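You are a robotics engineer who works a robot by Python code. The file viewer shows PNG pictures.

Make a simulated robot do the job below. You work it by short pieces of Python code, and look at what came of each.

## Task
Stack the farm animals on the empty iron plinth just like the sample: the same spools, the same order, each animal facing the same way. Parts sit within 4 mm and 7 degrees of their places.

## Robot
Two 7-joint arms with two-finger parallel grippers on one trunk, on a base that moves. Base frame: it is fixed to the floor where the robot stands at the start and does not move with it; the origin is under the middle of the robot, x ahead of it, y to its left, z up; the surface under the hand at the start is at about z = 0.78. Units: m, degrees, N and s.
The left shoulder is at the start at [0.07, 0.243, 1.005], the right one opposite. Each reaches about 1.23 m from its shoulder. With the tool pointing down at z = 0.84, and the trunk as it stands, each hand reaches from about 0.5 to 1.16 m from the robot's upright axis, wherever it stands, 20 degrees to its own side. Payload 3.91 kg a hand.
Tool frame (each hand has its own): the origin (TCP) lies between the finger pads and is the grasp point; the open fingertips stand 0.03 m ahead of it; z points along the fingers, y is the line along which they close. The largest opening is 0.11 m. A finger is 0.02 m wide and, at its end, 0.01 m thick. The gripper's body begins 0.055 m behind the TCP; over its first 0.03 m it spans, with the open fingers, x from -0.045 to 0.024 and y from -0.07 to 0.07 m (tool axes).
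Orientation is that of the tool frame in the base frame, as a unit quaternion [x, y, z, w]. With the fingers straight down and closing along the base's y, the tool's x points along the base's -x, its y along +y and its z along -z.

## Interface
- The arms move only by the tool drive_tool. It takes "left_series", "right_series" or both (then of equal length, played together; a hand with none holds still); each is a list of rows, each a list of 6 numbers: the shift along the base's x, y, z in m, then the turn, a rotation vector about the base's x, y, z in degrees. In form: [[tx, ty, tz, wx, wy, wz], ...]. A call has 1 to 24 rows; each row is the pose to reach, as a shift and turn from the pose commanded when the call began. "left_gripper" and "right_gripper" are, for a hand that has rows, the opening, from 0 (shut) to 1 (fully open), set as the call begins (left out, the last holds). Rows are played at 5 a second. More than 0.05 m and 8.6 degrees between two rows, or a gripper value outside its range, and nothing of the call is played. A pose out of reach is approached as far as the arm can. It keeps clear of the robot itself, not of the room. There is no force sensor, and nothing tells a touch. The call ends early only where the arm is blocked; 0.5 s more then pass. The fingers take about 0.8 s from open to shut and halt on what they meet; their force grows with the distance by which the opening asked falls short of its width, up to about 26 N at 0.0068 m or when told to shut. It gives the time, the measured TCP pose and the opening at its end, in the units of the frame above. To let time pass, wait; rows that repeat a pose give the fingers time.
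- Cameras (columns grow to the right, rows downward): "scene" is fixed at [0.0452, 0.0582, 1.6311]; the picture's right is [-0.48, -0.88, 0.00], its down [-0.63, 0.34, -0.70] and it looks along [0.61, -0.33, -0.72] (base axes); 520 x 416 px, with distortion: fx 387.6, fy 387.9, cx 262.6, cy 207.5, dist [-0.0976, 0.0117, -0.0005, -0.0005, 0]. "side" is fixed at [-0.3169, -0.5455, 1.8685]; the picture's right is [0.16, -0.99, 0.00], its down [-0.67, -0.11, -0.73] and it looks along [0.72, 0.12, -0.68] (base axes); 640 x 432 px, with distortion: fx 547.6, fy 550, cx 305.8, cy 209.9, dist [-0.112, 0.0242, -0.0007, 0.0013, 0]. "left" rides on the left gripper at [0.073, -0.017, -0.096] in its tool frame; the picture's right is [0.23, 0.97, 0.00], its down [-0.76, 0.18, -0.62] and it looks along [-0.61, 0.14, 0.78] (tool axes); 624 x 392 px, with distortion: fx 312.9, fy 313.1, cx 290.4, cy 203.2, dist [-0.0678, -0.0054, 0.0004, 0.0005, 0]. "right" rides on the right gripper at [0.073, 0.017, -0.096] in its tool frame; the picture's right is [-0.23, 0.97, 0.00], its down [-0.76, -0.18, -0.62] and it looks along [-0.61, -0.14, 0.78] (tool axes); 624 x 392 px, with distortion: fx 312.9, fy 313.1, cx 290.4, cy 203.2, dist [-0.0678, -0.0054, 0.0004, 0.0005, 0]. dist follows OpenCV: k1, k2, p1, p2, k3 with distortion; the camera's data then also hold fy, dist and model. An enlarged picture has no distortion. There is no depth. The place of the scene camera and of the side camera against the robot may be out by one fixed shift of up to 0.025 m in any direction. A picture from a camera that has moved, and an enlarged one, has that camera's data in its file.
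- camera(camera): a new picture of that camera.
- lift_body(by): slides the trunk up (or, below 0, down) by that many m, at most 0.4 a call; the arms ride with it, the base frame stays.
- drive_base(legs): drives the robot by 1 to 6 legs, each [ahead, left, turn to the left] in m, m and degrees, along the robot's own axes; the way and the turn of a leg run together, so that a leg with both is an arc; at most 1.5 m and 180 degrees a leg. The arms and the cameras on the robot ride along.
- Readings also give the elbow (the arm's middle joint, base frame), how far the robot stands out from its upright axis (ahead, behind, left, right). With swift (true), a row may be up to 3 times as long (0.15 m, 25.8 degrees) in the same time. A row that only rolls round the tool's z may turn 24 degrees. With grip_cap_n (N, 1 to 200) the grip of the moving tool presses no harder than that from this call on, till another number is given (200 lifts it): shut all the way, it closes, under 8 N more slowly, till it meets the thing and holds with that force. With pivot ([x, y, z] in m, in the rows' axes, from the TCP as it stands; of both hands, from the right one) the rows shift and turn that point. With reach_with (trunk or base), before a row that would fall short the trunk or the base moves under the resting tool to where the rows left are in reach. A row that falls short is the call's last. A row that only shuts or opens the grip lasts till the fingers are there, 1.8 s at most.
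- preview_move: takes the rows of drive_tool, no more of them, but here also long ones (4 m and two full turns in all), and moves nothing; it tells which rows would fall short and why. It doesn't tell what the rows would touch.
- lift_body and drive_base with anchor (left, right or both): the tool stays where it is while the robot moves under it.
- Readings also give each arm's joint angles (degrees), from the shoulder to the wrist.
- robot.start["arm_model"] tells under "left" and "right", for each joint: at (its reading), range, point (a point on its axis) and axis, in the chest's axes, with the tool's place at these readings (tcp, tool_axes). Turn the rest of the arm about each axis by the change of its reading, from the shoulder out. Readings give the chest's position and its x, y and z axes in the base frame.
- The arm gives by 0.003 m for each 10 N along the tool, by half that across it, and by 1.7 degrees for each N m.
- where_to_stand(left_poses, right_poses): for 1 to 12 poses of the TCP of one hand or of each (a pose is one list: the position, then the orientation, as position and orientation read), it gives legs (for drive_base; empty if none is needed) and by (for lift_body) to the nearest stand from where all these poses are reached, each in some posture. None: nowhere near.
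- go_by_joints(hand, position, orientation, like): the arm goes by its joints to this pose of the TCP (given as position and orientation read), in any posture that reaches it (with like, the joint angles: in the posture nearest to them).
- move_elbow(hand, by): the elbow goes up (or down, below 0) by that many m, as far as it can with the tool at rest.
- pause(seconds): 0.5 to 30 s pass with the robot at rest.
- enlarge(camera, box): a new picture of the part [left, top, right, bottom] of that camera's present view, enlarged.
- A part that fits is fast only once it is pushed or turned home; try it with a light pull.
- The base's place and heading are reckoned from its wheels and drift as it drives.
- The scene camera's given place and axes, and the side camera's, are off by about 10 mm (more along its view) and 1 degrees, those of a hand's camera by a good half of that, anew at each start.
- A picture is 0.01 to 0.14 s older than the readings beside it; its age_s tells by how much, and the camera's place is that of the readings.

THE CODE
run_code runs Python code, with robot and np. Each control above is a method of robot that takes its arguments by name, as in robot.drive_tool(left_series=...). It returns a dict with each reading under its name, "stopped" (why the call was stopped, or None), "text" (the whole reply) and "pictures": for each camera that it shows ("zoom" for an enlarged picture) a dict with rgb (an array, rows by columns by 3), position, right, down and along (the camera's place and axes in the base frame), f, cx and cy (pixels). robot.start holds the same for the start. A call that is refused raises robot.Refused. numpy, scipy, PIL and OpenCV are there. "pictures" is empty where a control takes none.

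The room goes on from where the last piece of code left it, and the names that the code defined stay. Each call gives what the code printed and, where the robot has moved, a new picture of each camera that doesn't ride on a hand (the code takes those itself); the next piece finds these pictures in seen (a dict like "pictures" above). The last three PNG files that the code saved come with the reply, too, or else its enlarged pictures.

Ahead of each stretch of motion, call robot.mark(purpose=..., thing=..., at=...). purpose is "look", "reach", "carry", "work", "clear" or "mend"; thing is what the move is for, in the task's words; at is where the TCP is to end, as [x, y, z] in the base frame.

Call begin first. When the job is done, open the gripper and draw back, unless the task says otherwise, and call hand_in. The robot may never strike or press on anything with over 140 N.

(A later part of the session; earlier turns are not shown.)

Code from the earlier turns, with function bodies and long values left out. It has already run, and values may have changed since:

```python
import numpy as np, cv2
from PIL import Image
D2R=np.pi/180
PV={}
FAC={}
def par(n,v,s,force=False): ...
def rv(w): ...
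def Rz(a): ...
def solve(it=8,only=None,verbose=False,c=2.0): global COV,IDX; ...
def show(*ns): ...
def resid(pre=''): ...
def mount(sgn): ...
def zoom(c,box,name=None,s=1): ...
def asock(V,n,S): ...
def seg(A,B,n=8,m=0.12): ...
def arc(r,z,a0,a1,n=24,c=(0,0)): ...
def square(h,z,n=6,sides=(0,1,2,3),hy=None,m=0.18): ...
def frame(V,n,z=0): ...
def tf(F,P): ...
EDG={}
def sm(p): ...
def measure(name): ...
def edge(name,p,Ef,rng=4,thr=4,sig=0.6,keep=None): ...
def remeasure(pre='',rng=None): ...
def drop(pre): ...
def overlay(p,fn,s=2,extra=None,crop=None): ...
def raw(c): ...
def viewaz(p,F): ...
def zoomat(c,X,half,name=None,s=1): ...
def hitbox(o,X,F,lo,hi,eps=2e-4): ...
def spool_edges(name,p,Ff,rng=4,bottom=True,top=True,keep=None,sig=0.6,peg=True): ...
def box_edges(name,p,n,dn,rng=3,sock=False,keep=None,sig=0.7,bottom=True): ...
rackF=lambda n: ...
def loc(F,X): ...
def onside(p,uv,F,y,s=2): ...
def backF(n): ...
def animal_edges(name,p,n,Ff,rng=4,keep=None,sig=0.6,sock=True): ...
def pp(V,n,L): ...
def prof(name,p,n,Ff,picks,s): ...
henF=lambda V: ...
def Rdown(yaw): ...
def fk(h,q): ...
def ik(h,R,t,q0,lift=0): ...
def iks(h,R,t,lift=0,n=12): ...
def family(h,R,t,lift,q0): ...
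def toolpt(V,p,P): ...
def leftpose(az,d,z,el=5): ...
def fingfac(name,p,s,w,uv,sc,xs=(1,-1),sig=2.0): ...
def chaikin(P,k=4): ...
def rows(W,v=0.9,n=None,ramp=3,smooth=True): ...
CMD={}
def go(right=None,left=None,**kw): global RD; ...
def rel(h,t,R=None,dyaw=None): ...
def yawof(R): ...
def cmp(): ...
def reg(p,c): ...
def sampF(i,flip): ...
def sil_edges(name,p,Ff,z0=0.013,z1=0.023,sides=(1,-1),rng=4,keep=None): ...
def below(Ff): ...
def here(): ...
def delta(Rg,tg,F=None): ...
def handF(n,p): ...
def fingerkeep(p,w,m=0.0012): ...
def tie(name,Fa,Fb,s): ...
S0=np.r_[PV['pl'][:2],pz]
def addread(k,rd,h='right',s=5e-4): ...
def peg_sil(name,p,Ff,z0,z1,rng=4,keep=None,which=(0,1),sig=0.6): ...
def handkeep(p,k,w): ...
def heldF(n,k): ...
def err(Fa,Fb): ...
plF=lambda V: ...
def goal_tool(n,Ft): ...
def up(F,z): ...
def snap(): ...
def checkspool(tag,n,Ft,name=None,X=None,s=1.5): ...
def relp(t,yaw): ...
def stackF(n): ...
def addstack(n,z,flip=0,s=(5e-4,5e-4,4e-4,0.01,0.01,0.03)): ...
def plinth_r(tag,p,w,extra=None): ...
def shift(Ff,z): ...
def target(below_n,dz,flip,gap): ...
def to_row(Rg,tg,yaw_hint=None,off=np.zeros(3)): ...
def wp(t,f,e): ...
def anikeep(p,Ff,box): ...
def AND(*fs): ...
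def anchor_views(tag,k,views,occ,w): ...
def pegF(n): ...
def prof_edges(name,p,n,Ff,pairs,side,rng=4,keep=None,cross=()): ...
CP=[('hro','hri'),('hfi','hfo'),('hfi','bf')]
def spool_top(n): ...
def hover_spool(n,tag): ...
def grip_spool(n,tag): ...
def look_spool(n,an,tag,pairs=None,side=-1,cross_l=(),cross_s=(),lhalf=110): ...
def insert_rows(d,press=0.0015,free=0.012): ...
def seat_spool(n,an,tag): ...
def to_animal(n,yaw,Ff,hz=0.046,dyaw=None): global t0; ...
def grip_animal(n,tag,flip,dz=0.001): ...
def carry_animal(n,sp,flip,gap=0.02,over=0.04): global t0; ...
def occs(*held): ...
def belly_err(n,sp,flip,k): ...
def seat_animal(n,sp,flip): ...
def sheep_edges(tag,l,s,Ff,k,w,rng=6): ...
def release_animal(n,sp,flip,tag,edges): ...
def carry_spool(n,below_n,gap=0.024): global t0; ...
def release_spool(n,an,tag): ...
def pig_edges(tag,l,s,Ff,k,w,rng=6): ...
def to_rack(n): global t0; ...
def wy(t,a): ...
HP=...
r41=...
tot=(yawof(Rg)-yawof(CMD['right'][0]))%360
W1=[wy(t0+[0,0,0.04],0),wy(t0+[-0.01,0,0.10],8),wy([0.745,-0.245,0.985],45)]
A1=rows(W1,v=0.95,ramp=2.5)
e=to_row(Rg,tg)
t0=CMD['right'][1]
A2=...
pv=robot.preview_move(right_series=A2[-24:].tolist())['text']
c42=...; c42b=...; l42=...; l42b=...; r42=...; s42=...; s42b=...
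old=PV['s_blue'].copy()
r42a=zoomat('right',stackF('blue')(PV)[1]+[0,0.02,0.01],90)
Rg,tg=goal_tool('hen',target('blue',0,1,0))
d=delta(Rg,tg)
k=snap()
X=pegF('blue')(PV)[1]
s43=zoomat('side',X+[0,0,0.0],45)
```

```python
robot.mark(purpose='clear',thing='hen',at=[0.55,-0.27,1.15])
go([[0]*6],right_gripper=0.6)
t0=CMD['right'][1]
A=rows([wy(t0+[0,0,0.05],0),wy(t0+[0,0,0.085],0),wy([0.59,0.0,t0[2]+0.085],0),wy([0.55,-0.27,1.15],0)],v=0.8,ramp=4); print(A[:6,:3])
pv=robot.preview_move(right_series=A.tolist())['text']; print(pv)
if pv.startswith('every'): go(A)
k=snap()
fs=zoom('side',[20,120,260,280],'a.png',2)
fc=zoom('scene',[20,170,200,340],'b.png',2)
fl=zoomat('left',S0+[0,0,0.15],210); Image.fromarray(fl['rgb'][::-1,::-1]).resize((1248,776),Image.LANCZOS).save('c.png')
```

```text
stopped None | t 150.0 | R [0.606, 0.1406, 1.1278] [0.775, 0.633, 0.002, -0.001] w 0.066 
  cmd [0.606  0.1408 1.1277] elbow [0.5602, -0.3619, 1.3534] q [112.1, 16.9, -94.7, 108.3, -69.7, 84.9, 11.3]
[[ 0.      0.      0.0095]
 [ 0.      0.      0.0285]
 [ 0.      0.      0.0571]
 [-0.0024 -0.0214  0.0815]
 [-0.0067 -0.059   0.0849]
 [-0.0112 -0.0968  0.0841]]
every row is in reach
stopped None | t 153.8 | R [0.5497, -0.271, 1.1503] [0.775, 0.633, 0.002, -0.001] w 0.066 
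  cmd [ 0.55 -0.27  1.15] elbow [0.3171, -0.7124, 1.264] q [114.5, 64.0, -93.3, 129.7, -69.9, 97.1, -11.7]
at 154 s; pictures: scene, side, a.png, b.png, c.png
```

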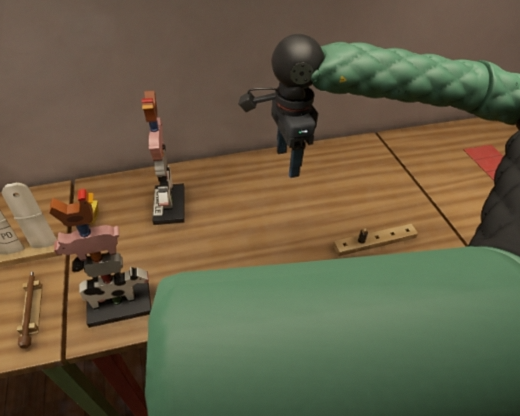

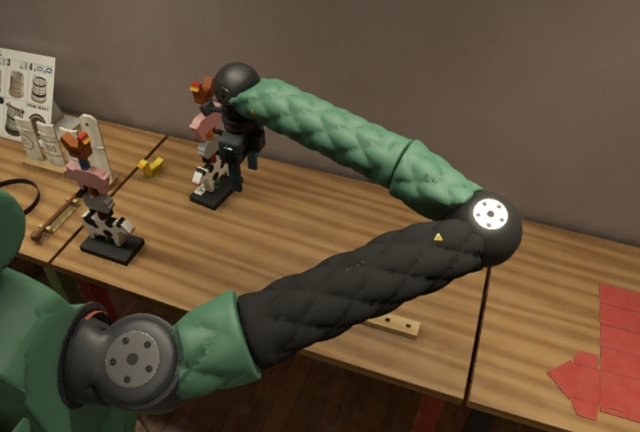

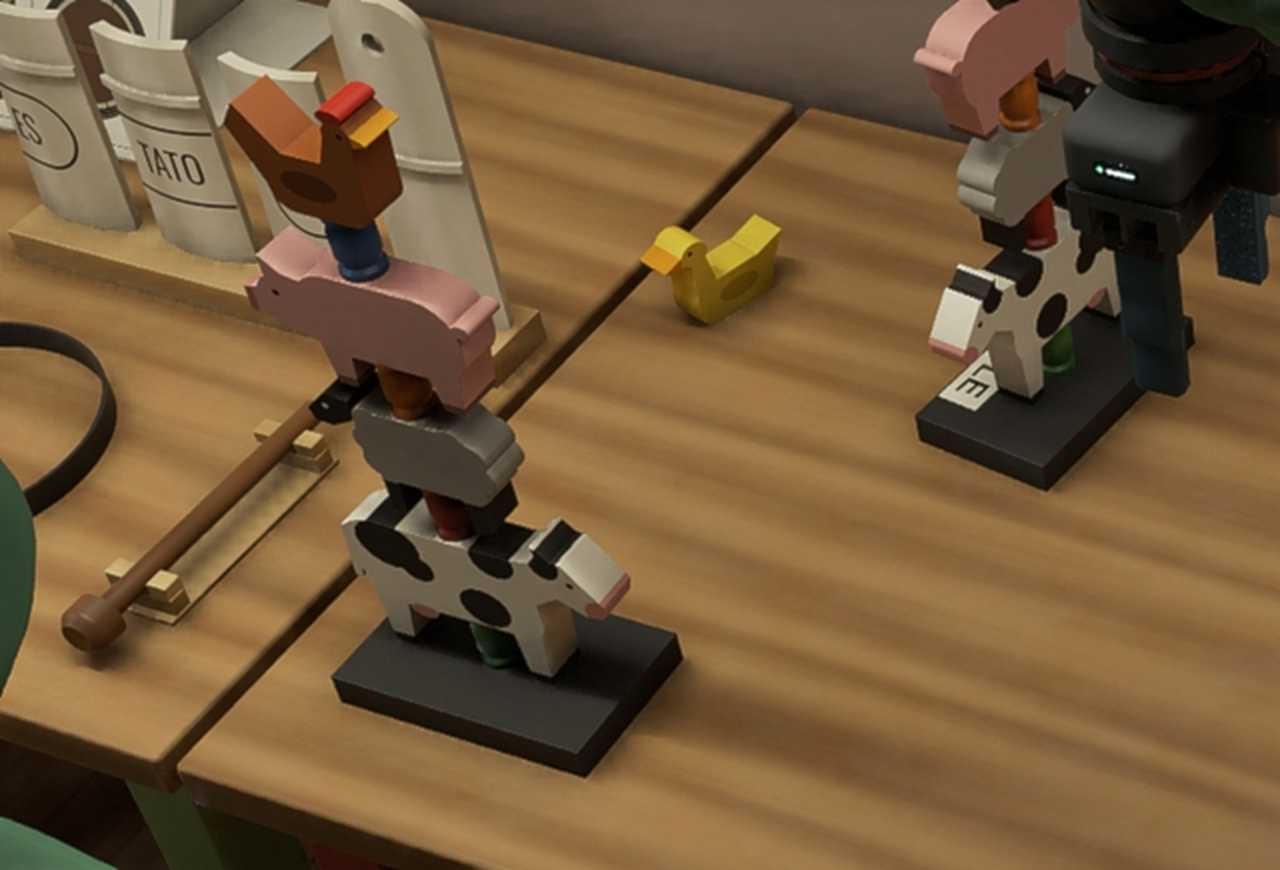

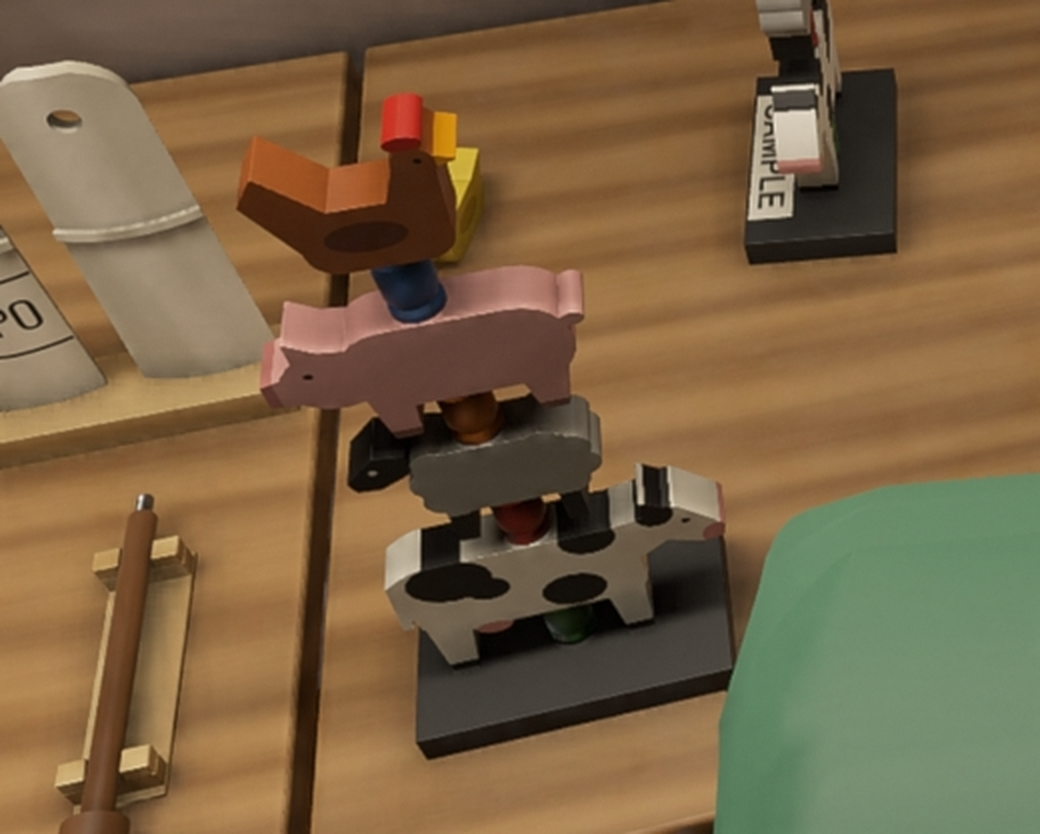

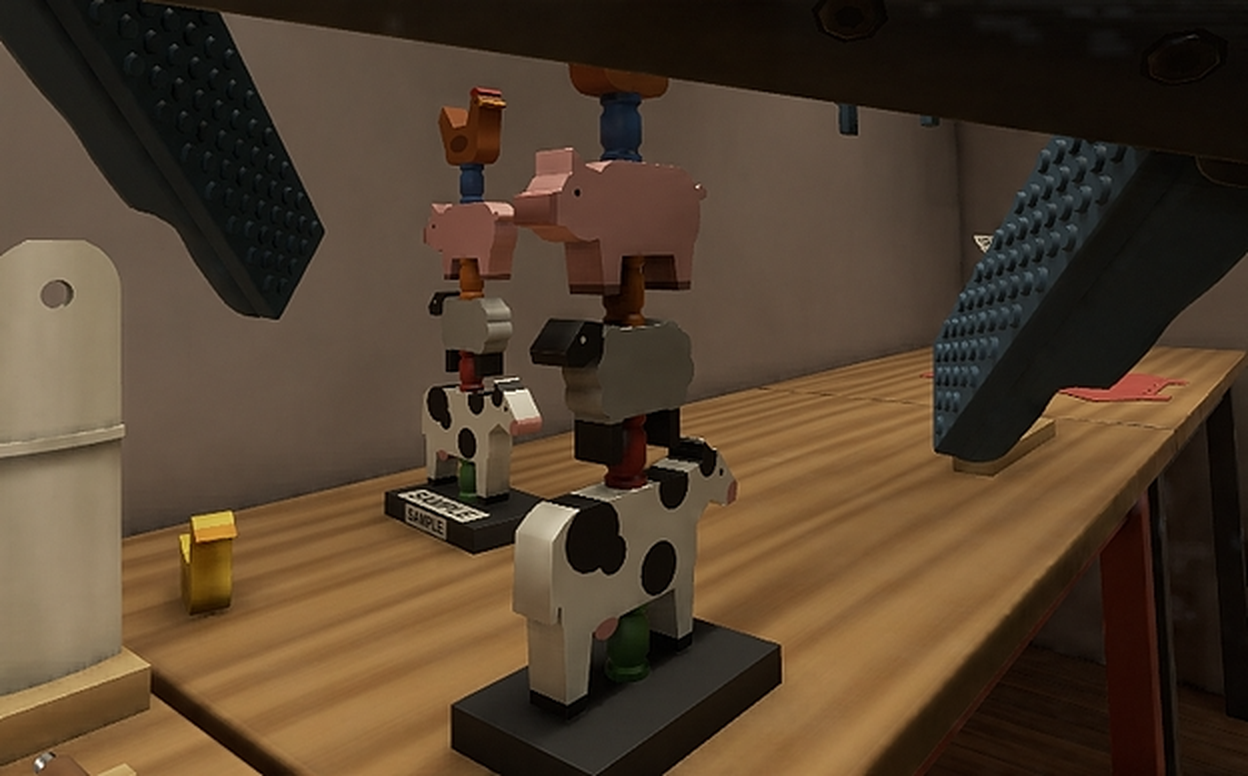

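```python
ZS={'cow':PV['sz'][0],'sheep':PV['sz'][1],'pig':PV['sz'][2],'hen':PV['sz'][3]}; FLP={'cow':1,'sheep':0,'pig':0,'hen':1}
l0=zoomat('left',S0+[0,0,0.035],110); s0=zoomat('side',S0+[0,0,0.02],53)
anchor_views('pF_',k,[('l',l0),('s',s0)],occs(),0.066)
def finF(n):
    def f(V):
        q=V['f_'+n]; R,t=plF(V); return R@rv(q[3:])@Rz(np.pi*FLP[n]),t+R@(q[:3]+[0,0,ZS[n]])
    return f
for n in ZS:
    par('f_'+n,np.zeros(6),[0.005]*3+[0.05]*3); PV['f_'+n][:2]=PV['s_'+(n if n!='hen' else 'blue')][:2]
    X=finF(n)(PV)[1]; dz=0.03 if n=='hen' else -0.03
    l=zoomat('left',X+[0,0,dz],100); s=zoomat('side',X+[0,0,dz],50); c=zoomat('scene',X+[0,0,dz],50); tg_='pF_'+n
    if n=='cow':
        prof_edges(tg_+'l',l,n,finF(n),CP,-1,5,cross=['hro']); prof_edges(tg_+'s',s,n,finF(n),CP,-1,5,cross=['hfo']); prof_edges(tg_+'c',c,n,finF(n),CP,-1,5)
    elif n=='sheep':
        prof_edges(tg_+'l',l,n,finF(n),[('nu','ht')],-1,5,cross=['ffo','ht','nu']); prof_edges(tg_+'s',s,n,finF(n),[('ffo','ffi'),('nu','ht')],1,5,cross=['fro','nt']); prof_edges(tg_+'c',c,n,finF(n),[('nu','ht')],1,5,cross=['nu'])
    elif n=='pig':
        prof_edges(tg_+'l',l,n,finF(n),[('hro','hri'),('hfi','hfo'),('hfi','bf'),('hri','br'),('hro','fro')],1,5,cross=['hfo']); prof_edges(tg_+'s',s,n,finF(n),[('hfo','hfi'),('hri','hro'),('hfi','bf')],1,5,cross=['hro'])
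    else:
        for nm,p in (('s',s),('c',c)):
            prof_edges(tg_+nm,p,n,finF(n),[('tip','tt'),('tt','sr')],-1,5,cross=['tt','bk','sr']); prof_edges(tg_+nm+'2',p,n,finF(n),[('tt','sr')],1,5)
        ph=(s,c)
solve(); remeasure('pF_',3); solve(); resid('pF_')
for n in ZS: print(n,'off mm',np.round(PV['f_'+n][:3]*1000,1),'deg',np.round(PV['f_'+n][3:]/D2R,1))
overlay(ph[0],'a.png',1.2)
```

```text
pF_pll 45 med 0.12 max 0.4
pF_pls 48 med 0.10 max 0.5
pF_cowl 32 med 0.14 max 0.8
pF_cows 32 med 0.10 max 0.3
pF_cowc 24 med 0.15 max 0.3
pF_sheepl 32 med 0.20 max 0.7
pF_sheeps 27 med 0.23 max 1.5
pF_sheepc 16 med 0.31 max 4.4
pF_pigl 48 med 0.14 max 0.4
pF_pigs 32 med 0.10 max 0.4
pF_hens 40 med 0.30 max 0.9
pF_hens2 8 med 0.12 max 0.6
pF_henc 40 med 0.39 max 1.3
pF_henc2 8 med 0.22 max 0.5
cow off mm [-0.2  0.3 -0.2] deg [0.  0.  0.3]
sheep off mm [ 0.1  1.5 -0.5] deg [-0.5  0.1 -0.5]
pig off mm [ 0.   1.4 -0.3] deg [0.  0.3 0. ]
hen off mm [ 0.3  1.2 -0.5] deg [-0.3  0.1 -0.5]
at 154 s; pictures: a.png
```

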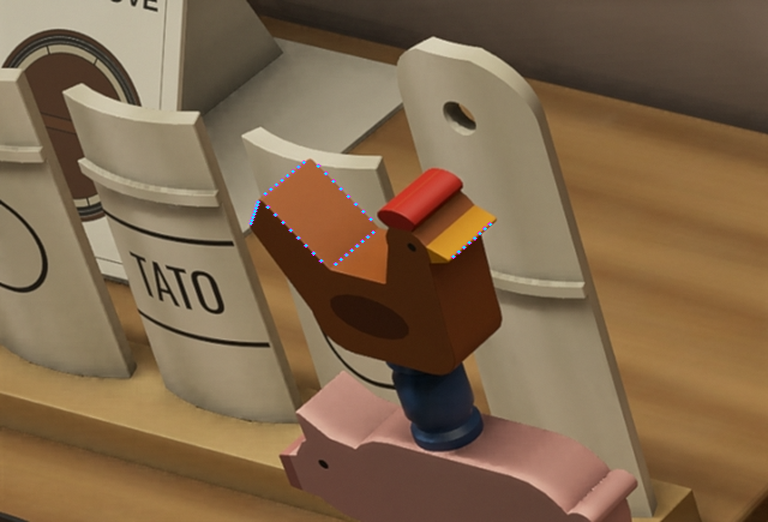

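Request:
hand_in()

```text
Handed in.
```

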